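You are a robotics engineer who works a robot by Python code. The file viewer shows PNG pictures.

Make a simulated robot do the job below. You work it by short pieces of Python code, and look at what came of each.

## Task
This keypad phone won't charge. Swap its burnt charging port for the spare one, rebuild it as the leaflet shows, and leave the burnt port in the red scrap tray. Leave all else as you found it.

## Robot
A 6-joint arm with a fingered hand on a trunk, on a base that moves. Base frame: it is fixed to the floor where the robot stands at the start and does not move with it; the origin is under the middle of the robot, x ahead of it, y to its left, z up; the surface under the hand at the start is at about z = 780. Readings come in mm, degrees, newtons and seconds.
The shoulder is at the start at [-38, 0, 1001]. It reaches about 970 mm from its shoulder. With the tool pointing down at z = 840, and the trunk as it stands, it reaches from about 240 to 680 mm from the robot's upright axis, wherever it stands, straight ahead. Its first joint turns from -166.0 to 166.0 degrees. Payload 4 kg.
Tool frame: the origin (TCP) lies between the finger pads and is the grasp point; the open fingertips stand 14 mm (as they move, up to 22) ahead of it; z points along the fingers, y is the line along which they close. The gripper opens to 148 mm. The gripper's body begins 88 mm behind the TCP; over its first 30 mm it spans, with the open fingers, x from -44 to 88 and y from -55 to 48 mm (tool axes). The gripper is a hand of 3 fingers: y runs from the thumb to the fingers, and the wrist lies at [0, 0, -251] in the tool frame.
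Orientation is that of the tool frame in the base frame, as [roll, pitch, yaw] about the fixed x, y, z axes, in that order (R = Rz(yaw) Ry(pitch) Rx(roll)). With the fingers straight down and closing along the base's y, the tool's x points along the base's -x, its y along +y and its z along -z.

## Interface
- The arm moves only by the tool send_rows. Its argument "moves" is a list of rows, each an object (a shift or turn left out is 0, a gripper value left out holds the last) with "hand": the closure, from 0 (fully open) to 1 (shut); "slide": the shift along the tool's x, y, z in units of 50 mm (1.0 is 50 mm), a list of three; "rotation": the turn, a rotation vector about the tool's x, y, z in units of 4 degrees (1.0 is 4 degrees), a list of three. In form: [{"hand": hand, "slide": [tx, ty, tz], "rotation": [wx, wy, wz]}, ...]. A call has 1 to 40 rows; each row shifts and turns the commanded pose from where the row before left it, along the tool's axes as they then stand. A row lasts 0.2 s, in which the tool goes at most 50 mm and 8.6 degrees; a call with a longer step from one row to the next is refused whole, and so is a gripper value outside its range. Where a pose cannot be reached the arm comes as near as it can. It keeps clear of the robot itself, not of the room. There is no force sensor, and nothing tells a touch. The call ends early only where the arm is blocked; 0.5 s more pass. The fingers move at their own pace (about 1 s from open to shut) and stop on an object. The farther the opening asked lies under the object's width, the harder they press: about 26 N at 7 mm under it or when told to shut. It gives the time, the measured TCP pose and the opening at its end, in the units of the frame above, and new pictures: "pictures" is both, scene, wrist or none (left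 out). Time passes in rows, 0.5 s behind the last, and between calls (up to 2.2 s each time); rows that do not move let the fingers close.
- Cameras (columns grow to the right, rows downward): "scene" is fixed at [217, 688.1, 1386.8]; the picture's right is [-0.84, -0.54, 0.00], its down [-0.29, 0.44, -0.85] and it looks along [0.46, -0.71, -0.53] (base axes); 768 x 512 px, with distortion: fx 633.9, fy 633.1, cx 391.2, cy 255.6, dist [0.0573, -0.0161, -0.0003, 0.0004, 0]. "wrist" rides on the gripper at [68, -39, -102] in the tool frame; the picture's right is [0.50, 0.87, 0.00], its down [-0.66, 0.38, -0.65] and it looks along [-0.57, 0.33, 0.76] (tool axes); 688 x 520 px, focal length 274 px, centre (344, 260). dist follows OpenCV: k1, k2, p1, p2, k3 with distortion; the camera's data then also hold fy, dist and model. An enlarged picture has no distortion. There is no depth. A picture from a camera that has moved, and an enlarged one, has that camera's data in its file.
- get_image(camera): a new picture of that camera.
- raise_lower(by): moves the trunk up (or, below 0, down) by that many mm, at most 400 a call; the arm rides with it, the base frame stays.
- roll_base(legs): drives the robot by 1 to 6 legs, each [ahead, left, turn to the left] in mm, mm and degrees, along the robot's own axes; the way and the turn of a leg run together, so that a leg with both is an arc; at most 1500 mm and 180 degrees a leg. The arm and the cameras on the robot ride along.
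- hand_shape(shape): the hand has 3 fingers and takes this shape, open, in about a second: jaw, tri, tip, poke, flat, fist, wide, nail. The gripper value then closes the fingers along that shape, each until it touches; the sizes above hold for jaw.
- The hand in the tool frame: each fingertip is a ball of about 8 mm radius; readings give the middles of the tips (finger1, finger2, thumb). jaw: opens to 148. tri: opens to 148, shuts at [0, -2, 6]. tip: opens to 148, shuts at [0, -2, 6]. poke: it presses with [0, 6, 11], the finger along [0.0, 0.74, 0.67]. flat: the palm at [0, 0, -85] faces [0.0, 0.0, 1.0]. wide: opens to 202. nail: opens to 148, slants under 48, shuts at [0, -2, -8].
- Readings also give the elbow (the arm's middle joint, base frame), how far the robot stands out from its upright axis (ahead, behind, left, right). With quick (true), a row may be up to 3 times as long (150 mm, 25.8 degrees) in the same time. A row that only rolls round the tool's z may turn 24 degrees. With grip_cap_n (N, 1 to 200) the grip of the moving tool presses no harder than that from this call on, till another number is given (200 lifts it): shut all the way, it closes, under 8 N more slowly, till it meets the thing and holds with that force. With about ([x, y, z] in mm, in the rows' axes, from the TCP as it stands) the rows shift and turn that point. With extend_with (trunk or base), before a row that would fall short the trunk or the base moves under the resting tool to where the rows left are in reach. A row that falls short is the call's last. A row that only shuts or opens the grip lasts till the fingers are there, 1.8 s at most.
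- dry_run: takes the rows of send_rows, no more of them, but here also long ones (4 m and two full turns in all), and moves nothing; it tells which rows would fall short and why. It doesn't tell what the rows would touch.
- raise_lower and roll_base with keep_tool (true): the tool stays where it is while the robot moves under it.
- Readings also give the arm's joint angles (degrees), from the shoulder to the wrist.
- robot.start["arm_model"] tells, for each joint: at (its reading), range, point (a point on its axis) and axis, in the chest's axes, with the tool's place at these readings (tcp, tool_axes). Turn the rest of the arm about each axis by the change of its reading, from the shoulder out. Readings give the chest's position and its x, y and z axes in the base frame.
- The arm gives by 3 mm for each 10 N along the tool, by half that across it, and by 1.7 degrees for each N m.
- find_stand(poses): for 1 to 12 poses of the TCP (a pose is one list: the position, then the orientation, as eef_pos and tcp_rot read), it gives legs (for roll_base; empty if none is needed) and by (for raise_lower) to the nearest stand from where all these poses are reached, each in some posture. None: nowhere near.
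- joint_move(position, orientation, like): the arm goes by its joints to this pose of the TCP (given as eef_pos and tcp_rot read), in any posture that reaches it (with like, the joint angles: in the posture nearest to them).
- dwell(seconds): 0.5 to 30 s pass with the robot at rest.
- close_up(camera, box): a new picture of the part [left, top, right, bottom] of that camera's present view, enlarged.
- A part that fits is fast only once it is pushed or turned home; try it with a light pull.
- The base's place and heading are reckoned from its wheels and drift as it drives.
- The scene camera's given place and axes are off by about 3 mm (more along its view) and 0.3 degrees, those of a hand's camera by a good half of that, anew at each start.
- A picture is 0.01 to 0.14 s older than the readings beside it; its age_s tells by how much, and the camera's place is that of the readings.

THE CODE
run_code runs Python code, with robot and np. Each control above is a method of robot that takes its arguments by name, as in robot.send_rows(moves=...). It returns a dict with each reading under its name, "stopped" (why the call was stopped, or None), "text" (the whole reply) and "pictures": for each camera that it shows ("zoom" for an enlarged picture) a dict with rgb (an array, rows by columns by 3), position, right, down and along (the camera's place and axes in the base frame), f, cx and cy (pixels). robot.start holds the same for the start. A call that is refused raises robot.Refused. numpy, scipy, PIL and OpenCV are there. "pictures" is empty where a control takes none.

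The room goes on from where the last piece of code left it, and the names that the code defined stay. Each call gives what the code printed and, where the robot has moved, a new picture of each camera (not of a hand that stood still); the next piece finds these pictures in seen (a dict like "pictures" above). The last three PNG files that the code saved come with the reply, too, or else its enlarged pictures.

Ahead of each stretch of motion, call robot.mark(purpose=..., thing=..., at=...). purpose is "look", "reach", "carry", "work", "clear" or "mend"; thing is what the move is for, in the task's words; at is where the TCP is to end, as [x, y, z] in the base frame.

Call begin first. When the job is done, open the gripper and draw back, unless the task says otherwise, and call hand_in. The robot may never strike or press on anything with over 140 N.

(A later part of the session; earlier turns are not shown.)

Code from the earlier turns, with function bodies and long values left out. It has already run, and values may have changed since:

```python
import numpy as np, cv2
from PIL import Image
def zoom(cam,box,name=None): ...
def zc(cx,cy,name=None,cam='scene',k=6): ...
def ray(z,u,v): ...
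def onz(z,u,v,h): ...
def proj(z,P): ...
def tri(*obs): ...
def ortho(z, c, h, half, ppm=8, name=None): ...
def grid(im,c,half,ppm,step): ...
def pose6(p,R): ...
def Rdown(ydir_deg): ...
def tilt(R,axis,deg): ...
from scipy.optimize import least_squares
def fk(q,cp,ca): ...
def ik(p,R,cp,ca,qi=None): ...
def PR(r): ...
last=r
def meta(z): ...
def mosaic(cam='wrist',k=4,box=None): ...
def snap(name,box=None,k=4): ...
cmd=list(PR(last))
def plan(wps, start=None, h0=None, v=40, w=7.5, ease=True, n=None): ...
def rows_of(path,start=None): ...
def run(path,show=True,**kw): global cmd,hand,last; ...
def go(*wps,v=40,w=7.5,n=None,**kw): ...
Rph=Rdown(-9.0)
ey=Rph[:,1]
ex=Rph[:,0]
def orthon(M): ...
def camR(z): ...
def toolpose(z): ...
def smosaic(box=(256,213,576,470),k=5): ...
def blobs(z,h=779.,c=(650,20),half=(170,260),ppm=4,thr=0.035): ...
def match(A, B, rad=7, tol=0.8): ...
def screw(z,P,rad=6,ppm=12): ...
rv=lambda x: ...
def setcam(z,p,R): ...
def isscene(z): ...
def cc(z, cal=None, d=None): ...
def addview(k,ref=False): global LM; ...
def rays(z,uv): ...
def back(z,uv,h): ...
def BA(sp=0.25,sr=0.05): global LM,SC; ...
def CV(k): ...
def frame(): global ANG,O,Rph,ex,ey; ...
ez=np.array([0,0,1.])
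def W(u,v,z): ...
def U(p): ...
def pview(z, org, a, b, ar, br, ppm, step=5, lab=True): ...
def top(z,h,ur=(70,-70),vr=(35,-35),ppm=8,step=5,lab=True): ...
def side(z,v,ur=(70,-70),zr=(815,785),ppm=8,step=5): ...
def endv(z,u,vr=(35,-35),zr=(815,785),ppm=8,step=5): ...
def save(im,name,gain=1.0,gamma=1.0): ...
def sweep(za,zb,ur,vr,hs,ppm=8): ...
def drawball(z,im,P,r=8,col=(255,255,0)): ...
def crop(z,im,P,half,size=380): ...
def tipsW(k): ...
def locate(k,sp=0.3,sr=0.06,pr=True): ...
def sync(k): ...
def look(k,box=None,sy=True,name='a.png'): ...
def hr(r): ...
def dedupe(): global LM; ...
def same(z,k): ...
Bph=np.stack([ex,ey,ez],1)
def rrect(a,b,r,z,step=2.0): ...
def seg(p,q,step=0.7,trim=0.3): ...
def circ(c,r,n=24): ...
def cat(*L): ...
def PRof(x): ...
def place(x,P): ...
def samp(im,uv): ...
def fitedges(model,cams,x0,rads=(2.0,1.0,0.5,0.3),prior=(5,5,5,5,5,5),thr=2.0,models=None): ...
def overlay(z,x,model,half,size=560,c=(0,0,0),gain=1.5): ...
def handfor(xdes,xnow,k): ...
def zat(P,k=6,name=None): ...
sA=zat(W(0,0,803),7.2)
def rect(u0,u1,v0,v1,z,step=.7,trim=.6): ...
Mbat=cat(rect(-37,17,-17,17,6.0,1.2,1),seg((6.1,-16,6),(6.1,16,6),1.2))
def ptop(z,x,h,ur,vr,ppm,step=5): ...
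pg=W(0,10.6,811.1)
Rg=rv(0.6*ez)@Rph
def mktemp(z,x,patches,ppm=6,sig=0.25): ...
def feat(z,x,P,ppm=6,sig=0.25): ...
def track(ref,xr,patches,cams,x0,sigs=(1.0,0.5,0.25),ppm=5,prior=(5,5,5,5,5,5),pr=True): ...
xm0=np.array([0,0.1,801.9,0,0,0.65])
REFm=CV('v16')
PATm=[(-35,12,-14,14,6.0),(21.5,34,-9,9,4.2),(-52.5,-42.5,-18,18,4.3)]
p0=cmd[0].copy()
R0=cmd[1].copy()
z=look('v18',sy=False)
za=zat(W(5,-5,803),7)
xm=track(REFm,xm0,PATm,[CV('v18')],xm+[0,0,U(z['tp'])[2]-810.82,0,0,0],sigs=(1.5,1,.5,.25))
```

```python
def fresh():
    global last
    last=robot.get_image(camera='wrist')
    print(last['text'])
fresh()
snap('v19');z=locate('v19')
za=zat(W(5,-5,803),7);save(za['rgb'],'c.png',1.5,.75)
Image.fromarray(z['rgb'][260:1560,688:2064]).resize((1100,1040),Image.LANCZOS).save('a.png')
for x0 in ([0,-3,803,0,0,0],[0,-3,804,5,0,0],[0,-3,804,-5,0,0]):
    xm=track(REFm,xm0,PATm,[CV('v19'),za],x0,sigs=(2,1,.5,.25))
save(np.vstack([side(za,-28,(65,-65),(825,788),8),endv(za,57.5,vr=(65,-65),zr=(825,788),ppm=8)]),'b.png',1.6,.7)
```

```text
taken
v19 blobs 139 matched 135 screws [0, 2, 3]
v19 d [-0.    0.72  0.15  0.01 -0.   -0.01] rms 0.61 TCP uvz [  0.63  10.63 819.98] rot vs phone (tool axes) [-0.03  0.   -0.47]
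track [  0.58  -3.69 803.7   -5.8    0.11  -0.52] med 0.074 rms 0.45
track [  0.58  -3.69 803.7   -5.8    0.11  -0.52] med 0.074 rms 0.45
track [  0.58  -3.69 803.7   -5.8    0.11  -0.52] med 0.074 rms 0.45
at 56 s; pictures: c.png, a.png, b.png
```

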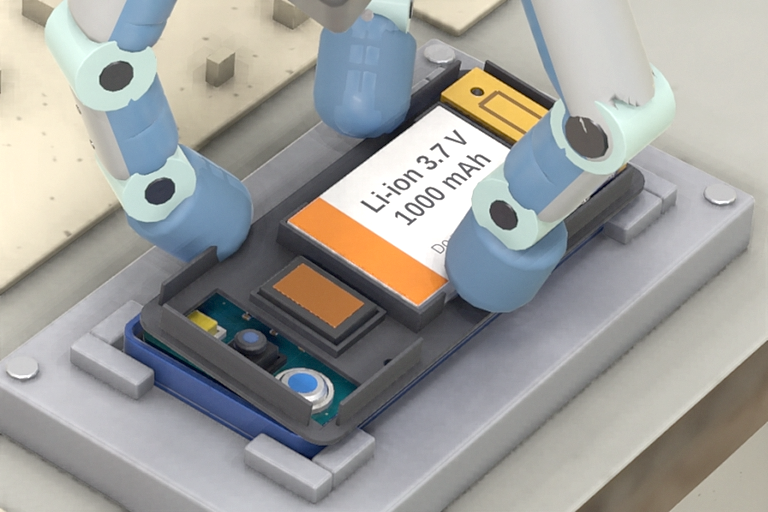

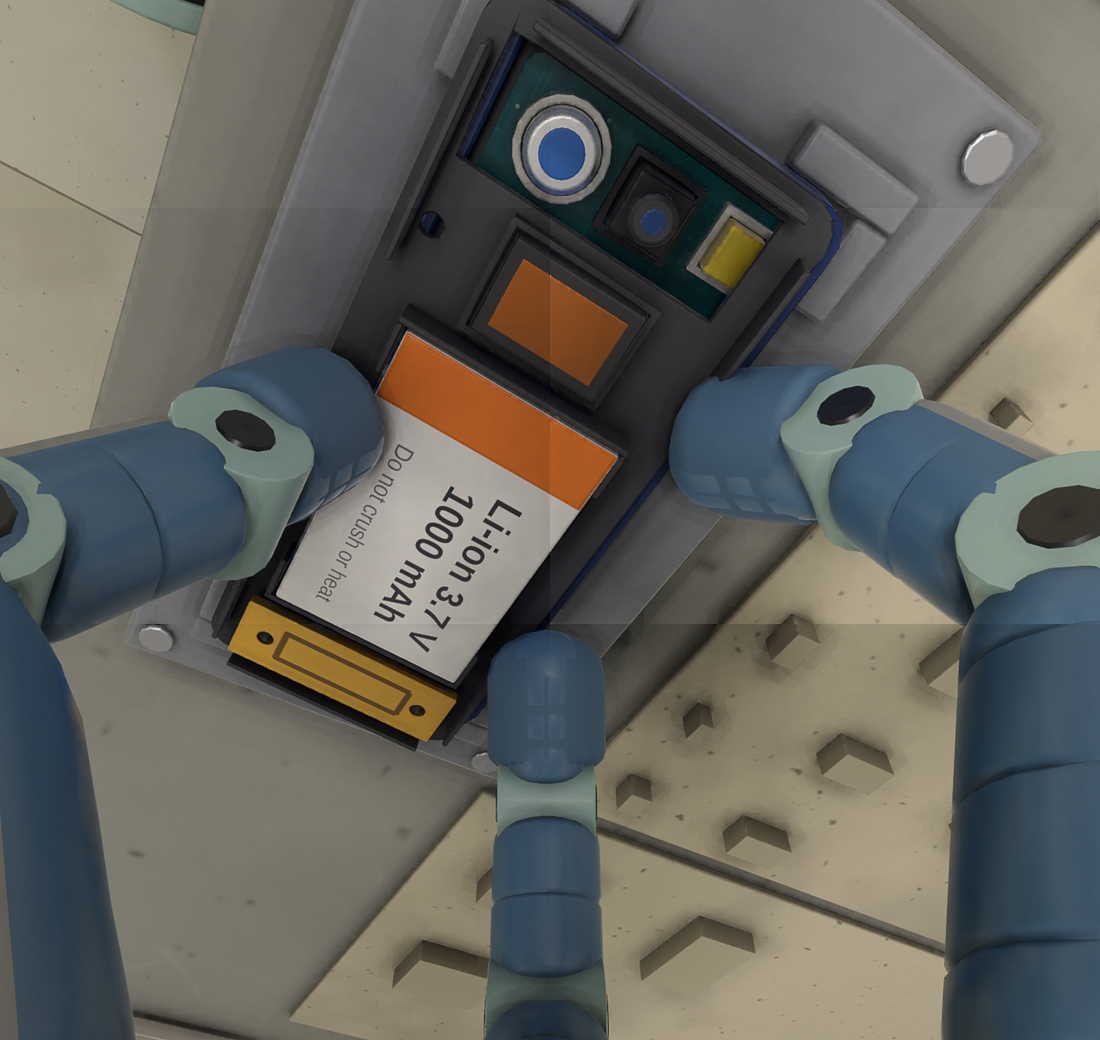

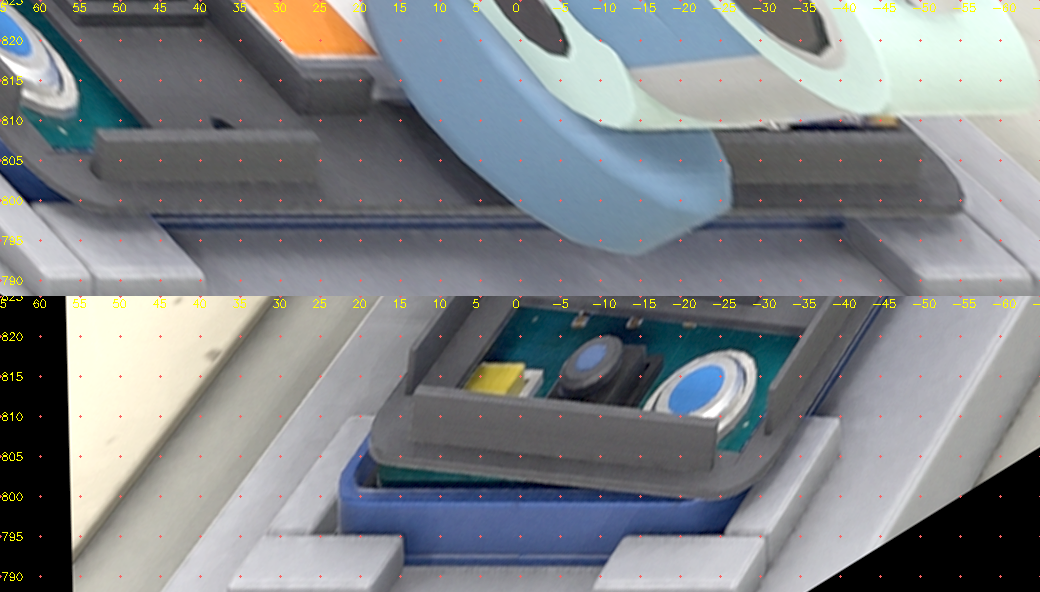

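```python
hs=np.arange(796,808,.1)
for nm,ur,vr in [('yellow',(49,42),(16,8)),('motor',(49,41),(-9,-17)),('cam',(47,42),(3,-2))]:
    print(nm,sweep(CV('v15'),sA,ur,vr,hs,12),sweep(CV('v16'),sA,ur,vr,hs,12))
sync('v19');p0=cmd[0].copy();R0=cmd[1].copy()
robot.mark(purpose='mend',thing='midframe that slipped in the grip',at=list(p0-1.5*ez))
p1=p0-1.5*ez-2*ey
r=run([(p0-1.5*ez,R0,1.0),(p0-1.5*ez,R0,hr(42)),(p1,R0,hr(50)),(p1,R0,hr(50))])
z=look('v20',sy=False)
print([U(P) for P in tipsW('v20')])
za=zat(W(5,-5,803),7);save(za['rgb'],'c.png',1.5,.75)
xm=track(REFm,xm0,PATm,[CV('v20'),za],xm,sigs=(2,1,.5,.25))
```

```text
yellow (801.6, 0.56) (801.5, 0.57)
motor (800.4, 0.47) (800.4, 0.44)
cam (804.6, 0.86) (804.5, 0.84)
t 57.4 stop None cmd [521.07  27.1  818.48] meas-cmd [ 0.83 -0.5   0.22] rot [ 0.    0.03 -0.01] hand 0.429 w 82.7 [[42.8, 25.6, 6.5], [-42.2, 24.0, 5.7], [-0.6, -49.5, 6.0]] chest [142.1, 120.5, 1007.6]
v20 blobs 130 matched 128 screws [0, 2]
v20 d [ 0.79  0.13  0.52 -0.07 -0.02  0.14] rms 0.16 TCP uvz [  0.03   8.57 817.86] rot vs phone (tool axes) [ 0.03  0.03 -0.49]
   true-cmd uvz [-0.61 -0.06 -0.61] [ 0.07  0.03 -0.02]
[array([ 43.05,  33.79, 811.37]), array([-41.96,  32.93, 812.13]), array([ -1.  , -40.93, 811.89])]
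track [  0.29  -3.49 802.43  -1.11  -0.64  -0.32] med 0.039 rms 0.32
at 57 s; pictures: scene, wrist, a.png, c.png
```

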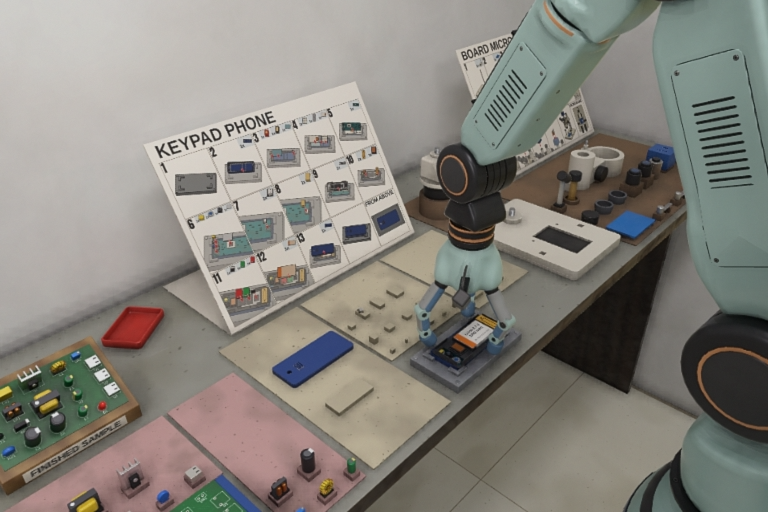

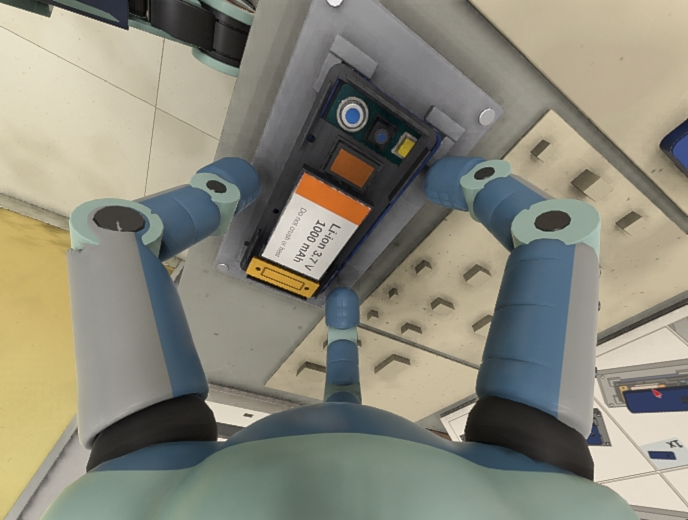

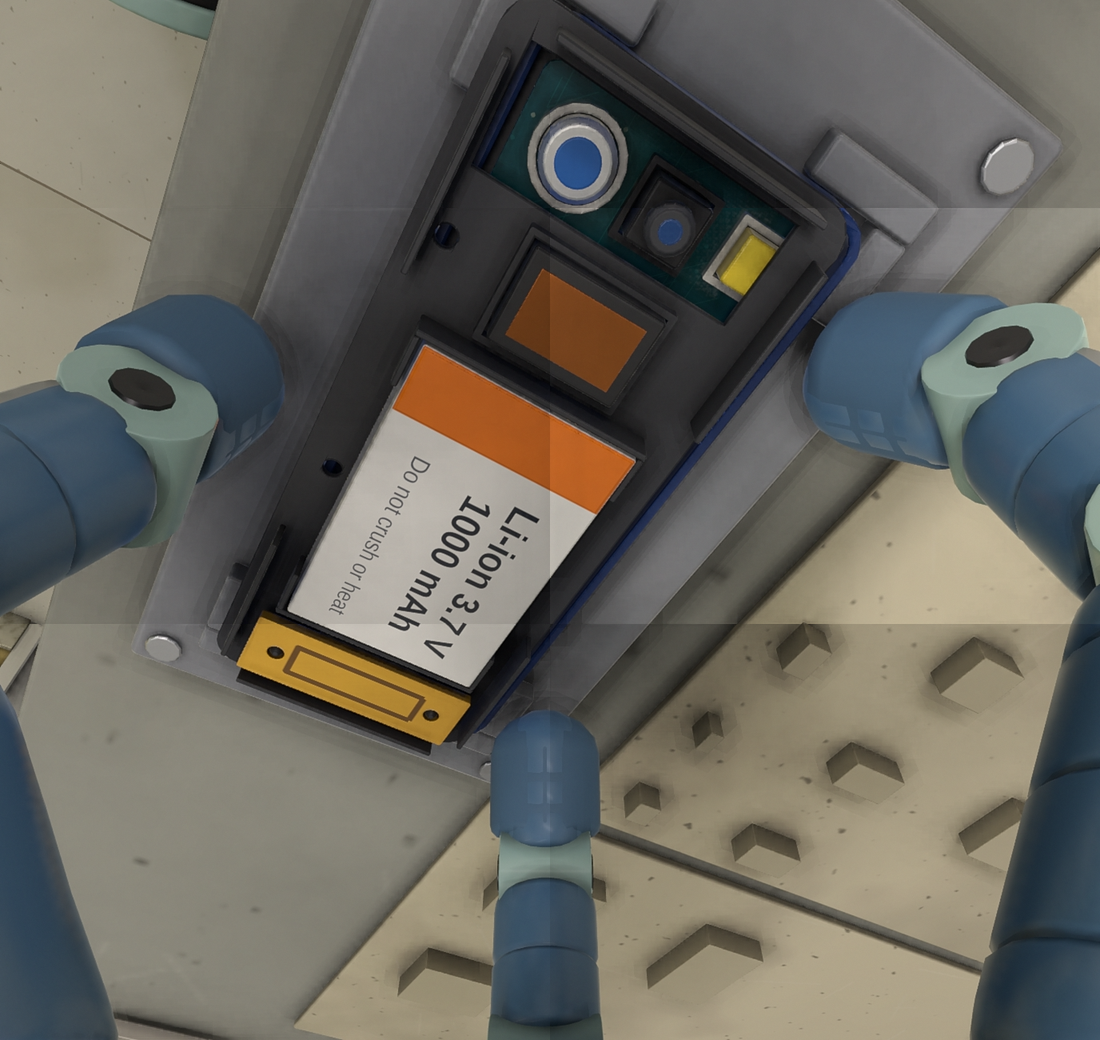

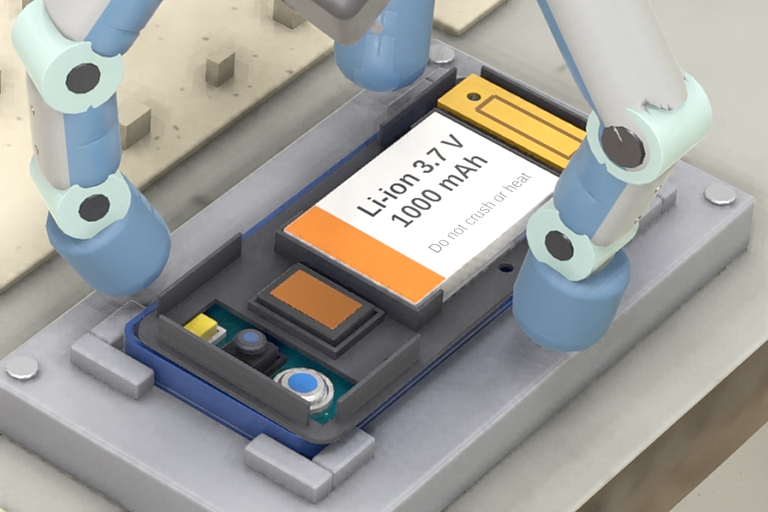

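```python
sync('v20');pg=W(0.3,6.5,814.6);Rg=rv(-6*ex-0.6*ey-0.3*ez)@Rph
robot.mark(purpose='reach',thing='midframe',at=list(pg))
path=plan([(pg+1.5*ez,Rg,hr(47))],n=2,ease=False)+[(pg,Rg,hr(45)),(pg,Rg,1.0),(pg,Rg,1.0),(pg,Rg,1.0),(pg,Rg,1.0)]
r=run(path,grip_cap_n=3)
z=look('v21',sy=False)
print([U(P) for P in tipsW('v21')])
za=zat(W(5,-5,803),7);save(za['rgb'],'c.png',1.5,.75)
xm=track(REFm,xm0,PATm,[CV('v21'),za],xm,sigs=(2,1,.5,.25))
```

```text
t 59.9 stop None cmd [518.92  27.13 814.6 ] meas-cmd [0.38 0.17 1.6 ] rot [-0.18  0.24 -0.11] hand 1.0 w 64.6 [[33.0, 20.5, 5.6], [-32.3, 20.6, 5.2], [0.0, -41.0, 5.7]] chest [142.3, 120.5, 1007.6]
v21 blobs 141 matched 132 screws [0, 2]
v21 d [ 0.5  -0.57 -1.32  0.02 -0.12 -0.01] rms 0.16 TCP uvz [  0.68   7.03 814.96] rot vs phone (tool axes) [-5.82 -0.63  0.3 ]
   true-cmd uvz [0.38 0.53 0.36] [ 0.18 -0.03 -0.01]
[array([ 33.52,  28.18, 811.11]), array([-31.77,  27.87, 812.22]), array([  0.8 , -33.18, 805.13])]
track [  0.18  -1.82 802.48  -1.11  -1.05  -0.93] med 0.039 rms 0.25
at 60 s; pictures: scene, wrist, a.png, c.png
```

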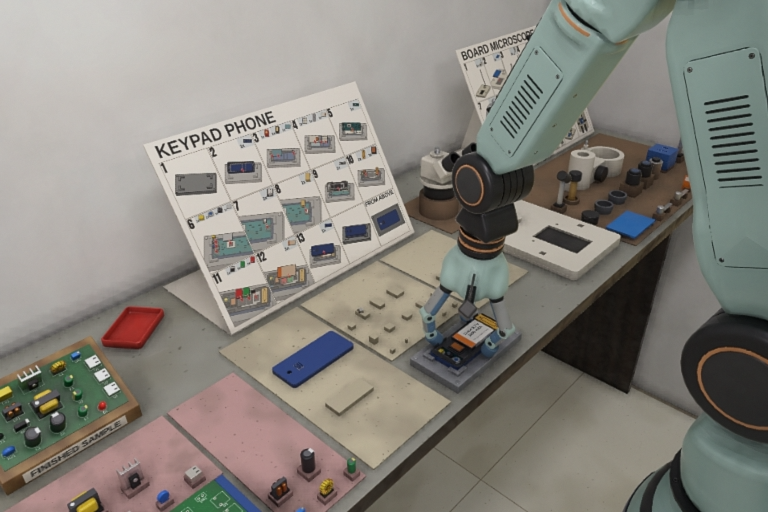

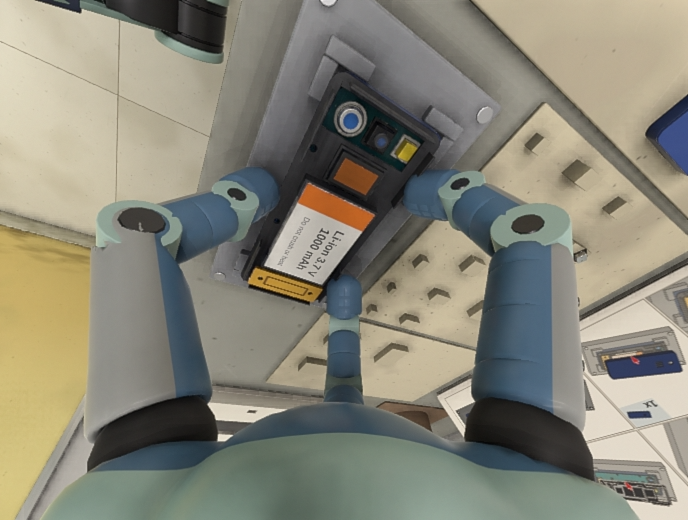

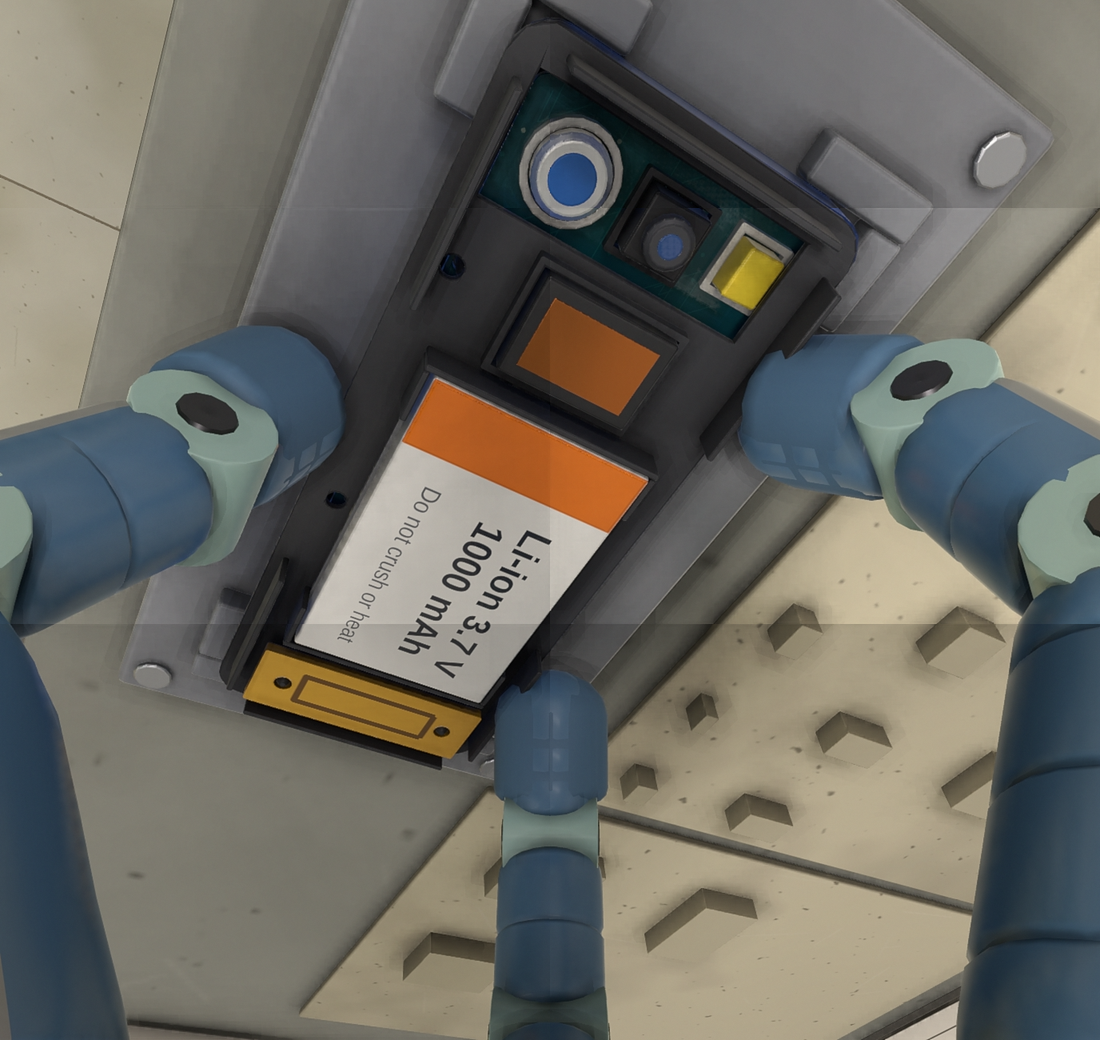

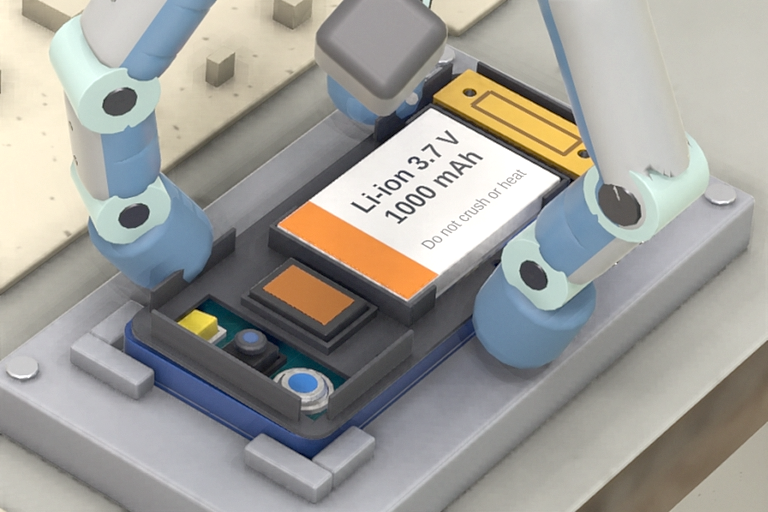

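```python
sync('v21');p0=cmd[0].copy();R0=cmd[1].copy()
robot.mark(purpose='work',thing='midframe',at=list(p0+6*ez))
r=run([(p0+d*ez,R0,1.0) for d in (0.7,1.8,3.2,4.7,6)])
z=look('v22',sy=False)
print([U(P) for P in tipsW('v22')])
za=zat(W(5,-5,806),7);save(za['rgb'],'c.png',1.5,.75)
xm=track(REFm,xm0,PATm,[CV('v22'),za],xm+[0,0,5,0,0,0],sigs=(2,1,.5,.25))
```

```text
t 61.5 stop None cmd [519.51  27.41 820.96] meas-cmd [-1.91 -0.81  0.84] rot [-0.18  0.05 -0.01] hand 1.0 w 55.0 [[28.3, 17.4, 5.9], [-27.8, 16.4, 4.2], [-0.1, -35.9, 6.3]] chest [142.2, 120.5, 1007.6]
v22 blobs 139 matched 134 screws [0, 2]
v22 d [ 0.16 -0.41 -1.08  0.07 -0.01  0.05] rms 0.16 TCP uvz [  0.18   6.41 821.16] rot vs phone (tool axes) [-5.8  -0.65  0.25]
   true-cmd uvz [-0.5  -0.62  0.21] [ 0.01 -0.02 -0.05]
[array([ 28.35,  24.46, 816.74]), array([-27.73,  23.02, 818.95]), array([  0.15, -28.67, 811.27])]
track [ -2.35  -5.21 804.86  -7.17   1.4   -1.19] med 0.061 rms 0.41
at 62 s; pictures: scene, wrist, a.png, c.png
```

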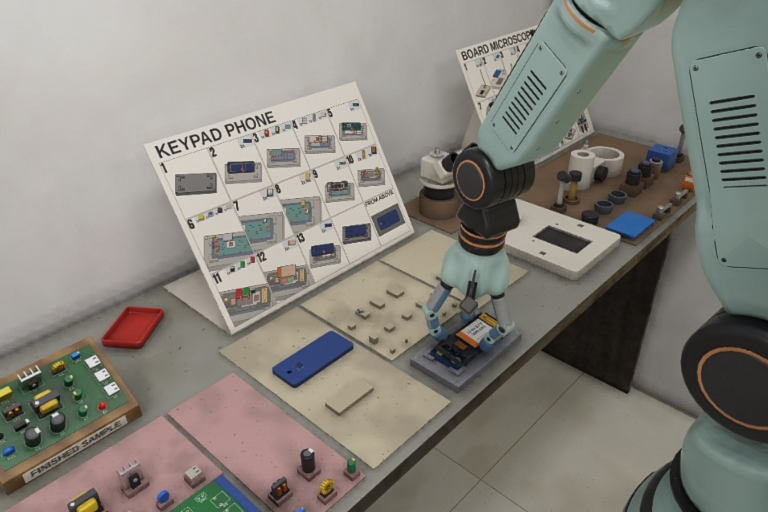

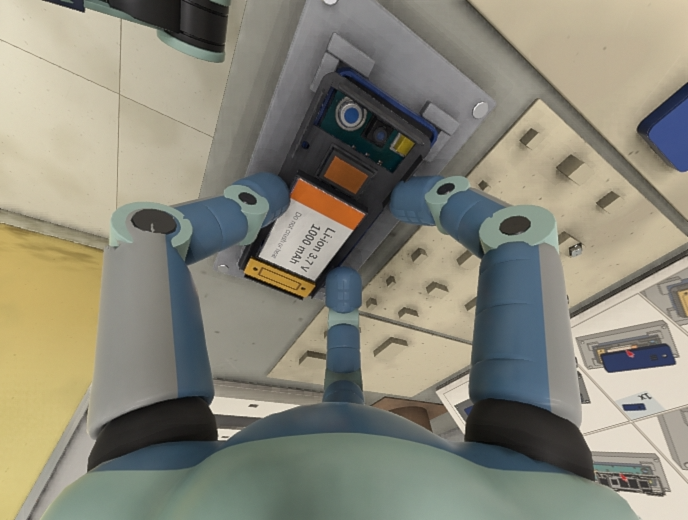

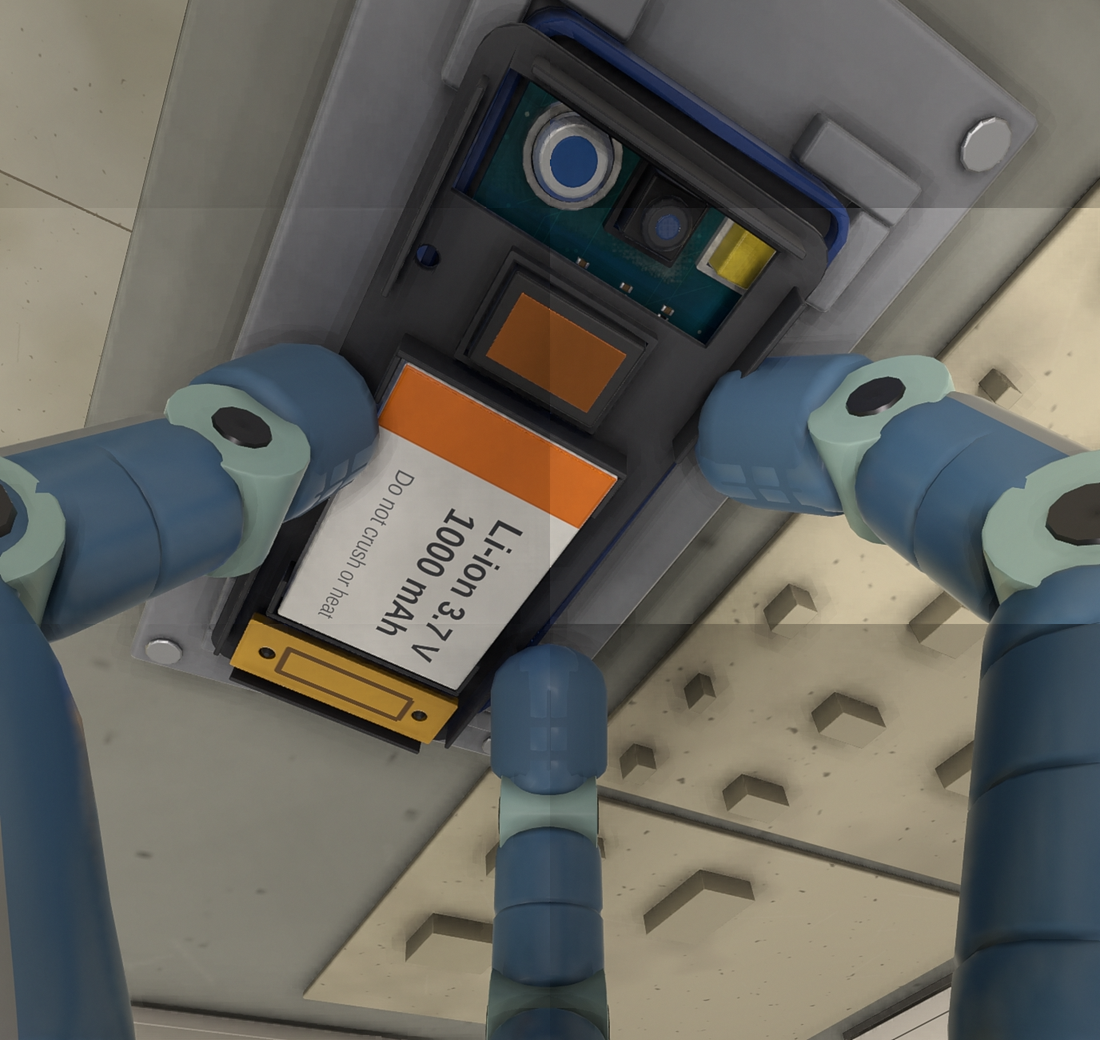

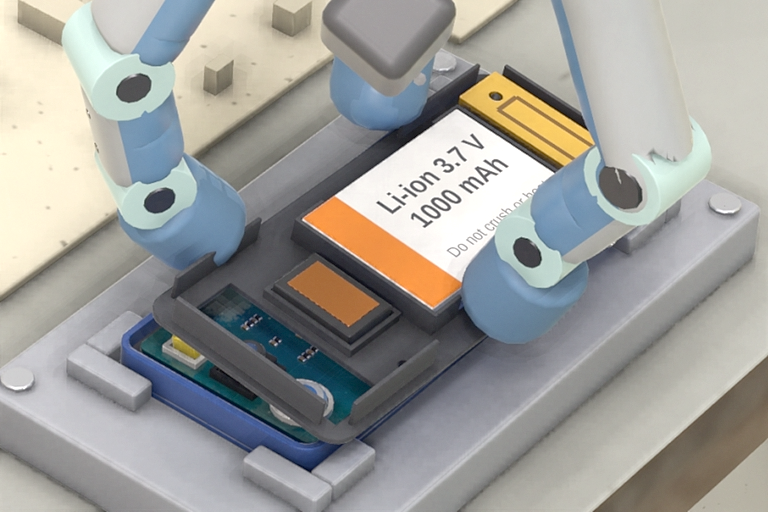

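```python
sync('v22');p0=cmd[0].copy();R0=cmd[1].copy()
robot.mark(purpose='mend',thing='midframe that slipped in the grip',at=list(W(-1.5,8,819)))
R1=rv(-3*ex)@Rph;p1=W(-1,7.5,819.5)
r=run([(p0-1.2*ez,rv(1.5*ex)@R0,1.0),(p0-2.2*ez,rv(2.8*ex)@R0,1.0),(p0-2.2*ez,rv(2.8*ex)@R0,hr(41)),(p1,R1,hr(46)),(p1,R1,hr(46))])
z=look('v23',sy=False)
print([U(P) for P in tipsW('v23')])
za=zat(W(5,-5,803),7);save(za['rgb'],'c.png',1.5,.75)
xm=track(REFm,xm0,PATm,[CV('v23'),za],[-2.3,-5,803,-2,0,-1],sigs=(2,1,.5,.25))
zf=zat(tipsW('v23')[0],14);im=zf['rgb'].copy();drawball(zf,im,tipsW('v23')[0]);save(im,'b.png',1.5,.75)
```

```text
t 63.4 stop None cmd [519.69  25.68 819.5 ] meas-cmd [ 1.01 -0.28  0.5 ] rot [-0.28  0.15 -0.23] hand 0.483 w 75.0 [[38.8, 22.5, 6.2], [-39.1, 23.2, 6.0], [0.0, -46.2, 6.5]] chest [142.3, 120.3, 1007.6]
v23 blobs 137 matched 129 screws [0, 2]
v23 d [ 0.38 -0.45 -0.33  0.03  0.    0.05] rms 0.2 TCP uvz [ -1.1    7.8  819.18] rot vs phone (tool axes) [-2.9  -0.22  0.24]
   true-cmd uvz [-0.1   0.3  -0.32] [ 0.1  -0.23  0.24]
[array([ 37.58,  30.75, 813.98]), array([-40.32,  31.1 , 814.51]), array([ -0.93, -38.02, 810.36])]
track [ -2.42  -5.49 802.5   -1.1   -1.04  -0.44] med 0.044 rms 0.37
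at 63 s; pictures: scene, wrist, a.png, c.png, b.png
```

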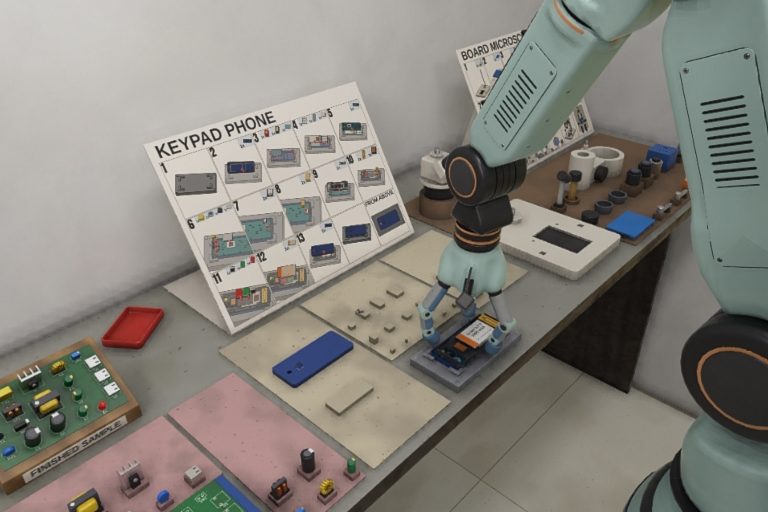

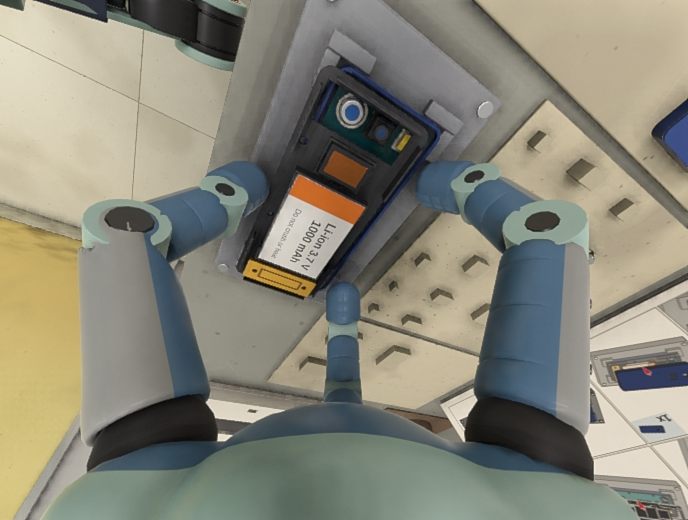

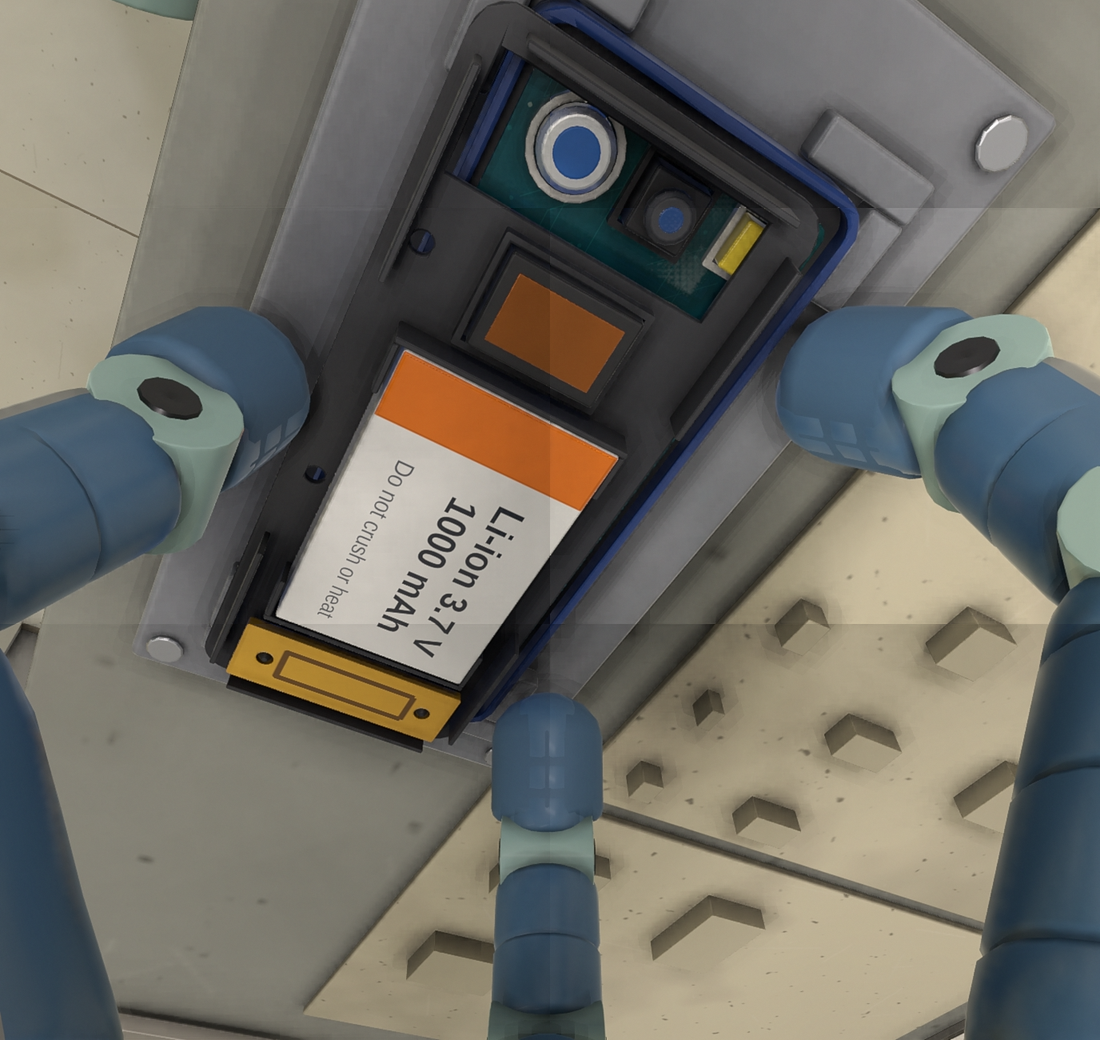

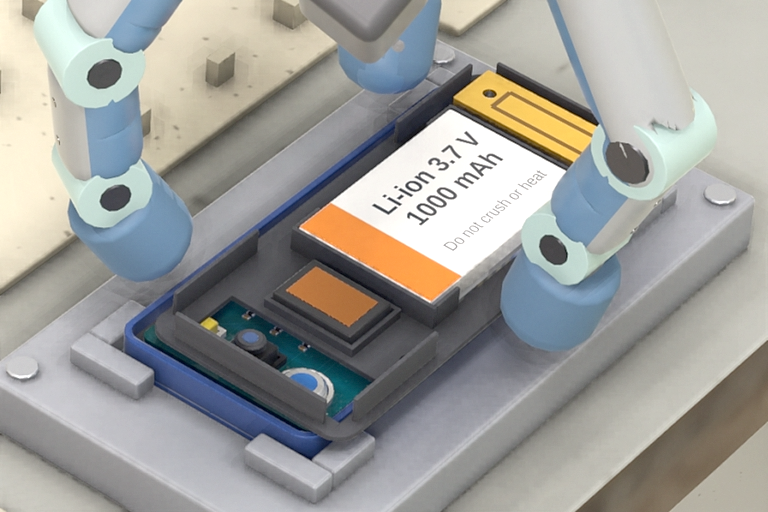

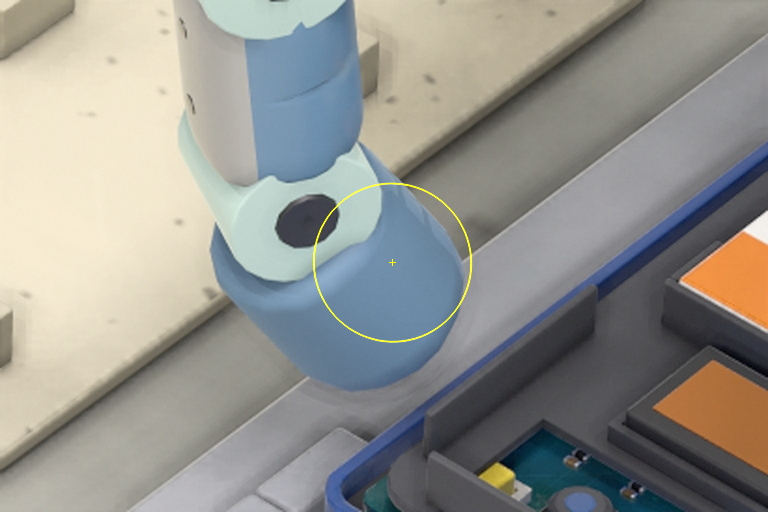

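```python
sync('v23');pg=W(-2.3,13.2,815.9);Rg=rv(1.5*ex-0.8*ey-0.4*ez)@Rph
robot.mark(purpose='reach',thing='midframe',at=list(pg-1.4*ez))
path=[(W(-1.8,10,817.6),rv(-0.8*ex-0.5*ey)@Rph,hr(46)),(W(-2.3,12,816.3),Rg,hr(44)),(pg,Rg,hr(41)),(pg,Rg,1.0),(pg,Rg,1.0),(pg-0.8*ez,Rg,1.0),(pg-1.6*ez,Rg,1.0),(pg-1.6*ez,Rg,1.0)]
r=run(path,grip_cap_n=2.5)
z=look('v24',sy=False)
za=zat(W(5,-5,803),7);save(za['rgb'],'c.png',1.5,.75)
xm=track(REFm,xm0,PATm,[CV('v24'),za],[-2.3,0,802.5,-1,-1,-0.4],sigs=(2,1,.5,.25))
def inpart(x,P):
    p,R=PRof(x);return ((np.atleast_2d(P)-p)@R)@Bph
print(inpart(xm,np.array(tipsW('v24'))))
```

```text
t 65.7 stop None cmd [525.09  23.45 814.3 ] meas-cmd [-0.69  0.95  0.7 ] rot [ 0.04 -0.41  0.06] hand 1.0 w 58.3 [[30.4, 19.0, 4.8], [-29.2, 16.0, 5.3], [0.1, -36.8, 5.7]] chest [142.1, 120.5, 1007.6]
v24 blobs 135 matched 131 screws [0, 2, 3]
v24 d [-0.34  0.07 -1.2  -0.03 -0.08 -0.04] rms 0.75 TCP uvz [ -1.9   13.32 815.1 ] rot vs phone (tool axes) [ 1.07 -0.66  0.22]
   true-cmd uvz [0.4  0.12 0.8 ] [-0.43  0.14 -0.18]
track [ -2.91  -0.75 803.77  -5.23  -0.1   -2.38] med 0.062 rms 0.44
[[ 32.63  32.15   2.9 ]
 [-27.04  31.43   3.23]
 [  0.25 -22.19   8.38]]
at 66 s; pictures: scene, wrist, a.png, c.png
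```

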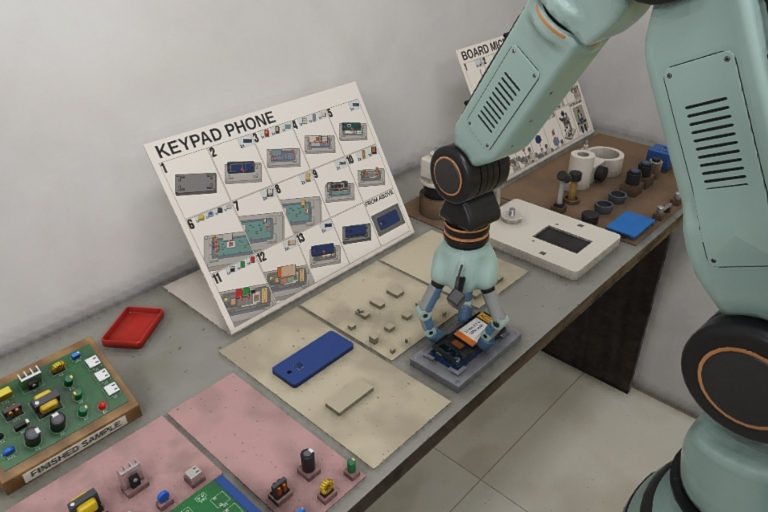

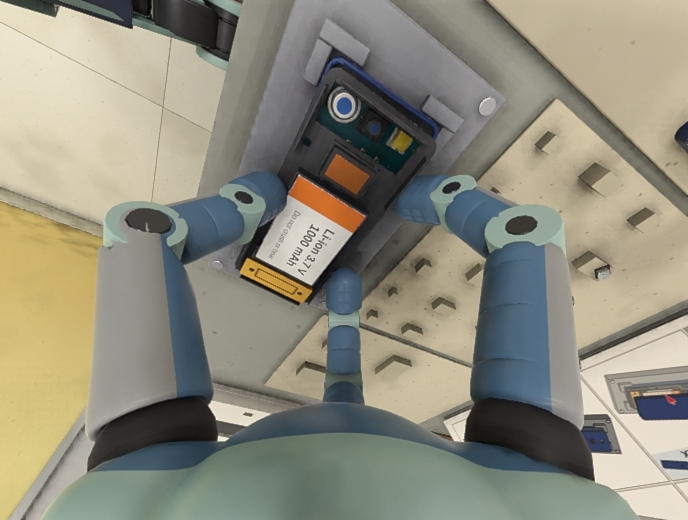

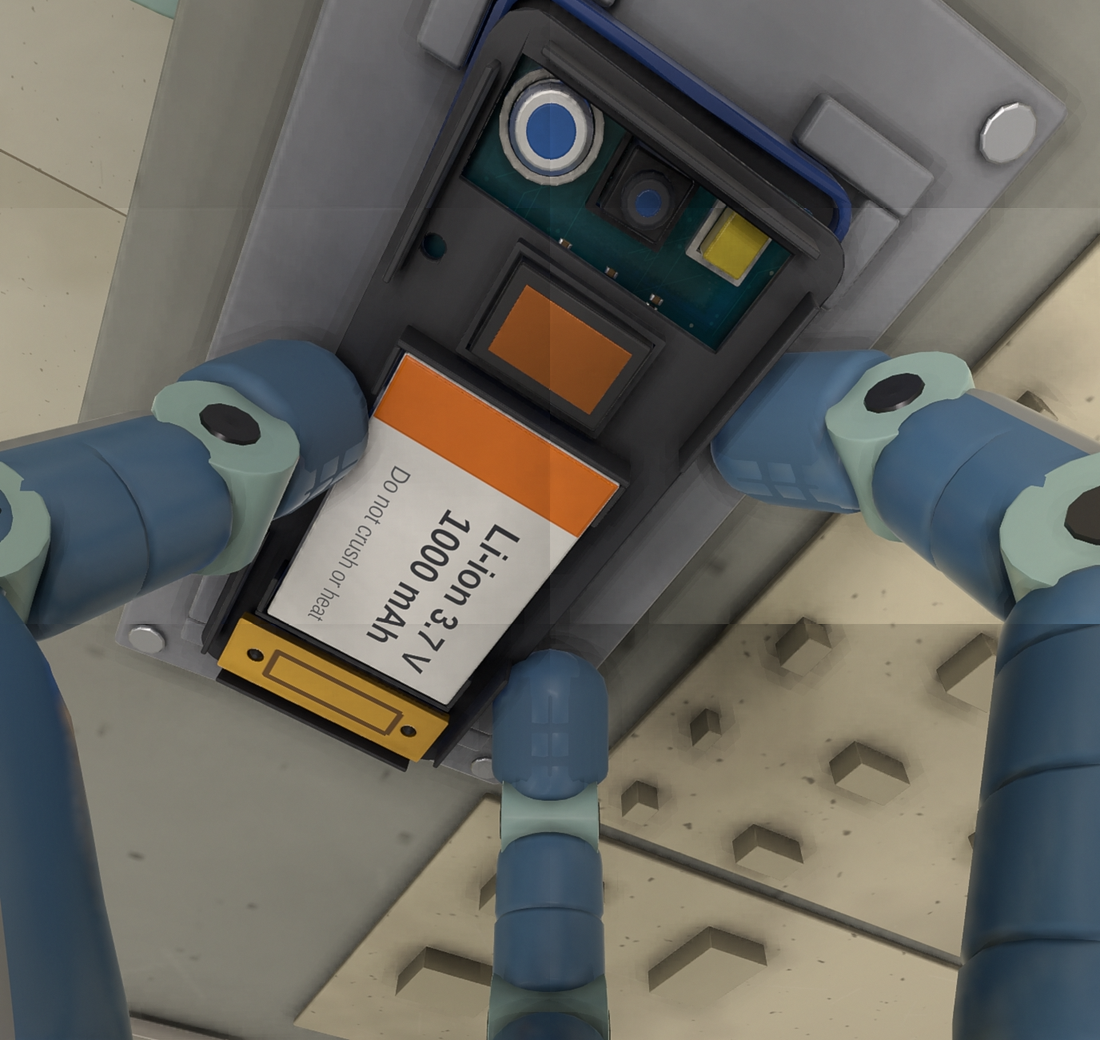

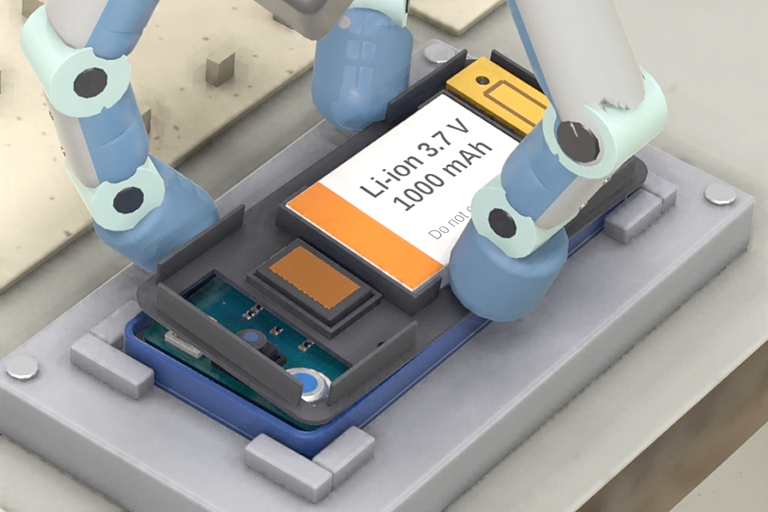

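```python
sync('v24');p0=cmd[0].copy();R0=cmd[1].copy()
robot.mark(purpose='work',thing='midframe',at=list(p0+8*ez))
r=run([(p0+d*ez,R0,1.0) for d in (1.2,2.6,4.2,6,8)])
z=look('v25',sy=False)
za=zat(W(5,-5,807),7);save(za['rgb'],'c.png',1.5,.75)
xm=track(REFm,xm0,PATm,[CV('v25'),za],xm+[0,0,6,0,0,0],sigs=(2,1,.5,.25))
print(inpart(xm,np.array(tipsW('v25'))))
```

```text
t 67.2 stop None cmd [525.28  23.83 823.1 ] meas-cmd [-0.08 -1.13 -0.8 ] rot [-0.05 -0.06 -0.02] hand 1.0 w 54.1 [[29.6, 18.1, 5.3], [-28.0, 17.1, 4.9], [-0.3, -35.5, 6.1]] chest [142.2, 120.4, 1007.6]
v25 blobs 137 matched 133 screws [0, 2]
v25 d [ 0.12 -0.6  -0.45  0.01 -0.   -0.01] rms 0.12 TCP uvz [ -2.64  13.42 821.99] rot vs phone (tool axes) [ 1.02 -0.59  0.21]
   true-cmd uvz [-0.75  0.1  -1.11] [-0.05  0.07 -0.01]
track [ -4.1    0.11 807.43   1.79  -1.35  -2.13] med 0.097 rms 0.72
[[ 31.85  29.95  10.33]
 [-25.75  30.88   9.98]
 [  0.19 -22.6    8.42]]
at 75 s; pictures: scene, wrist, a.png, c.png
```

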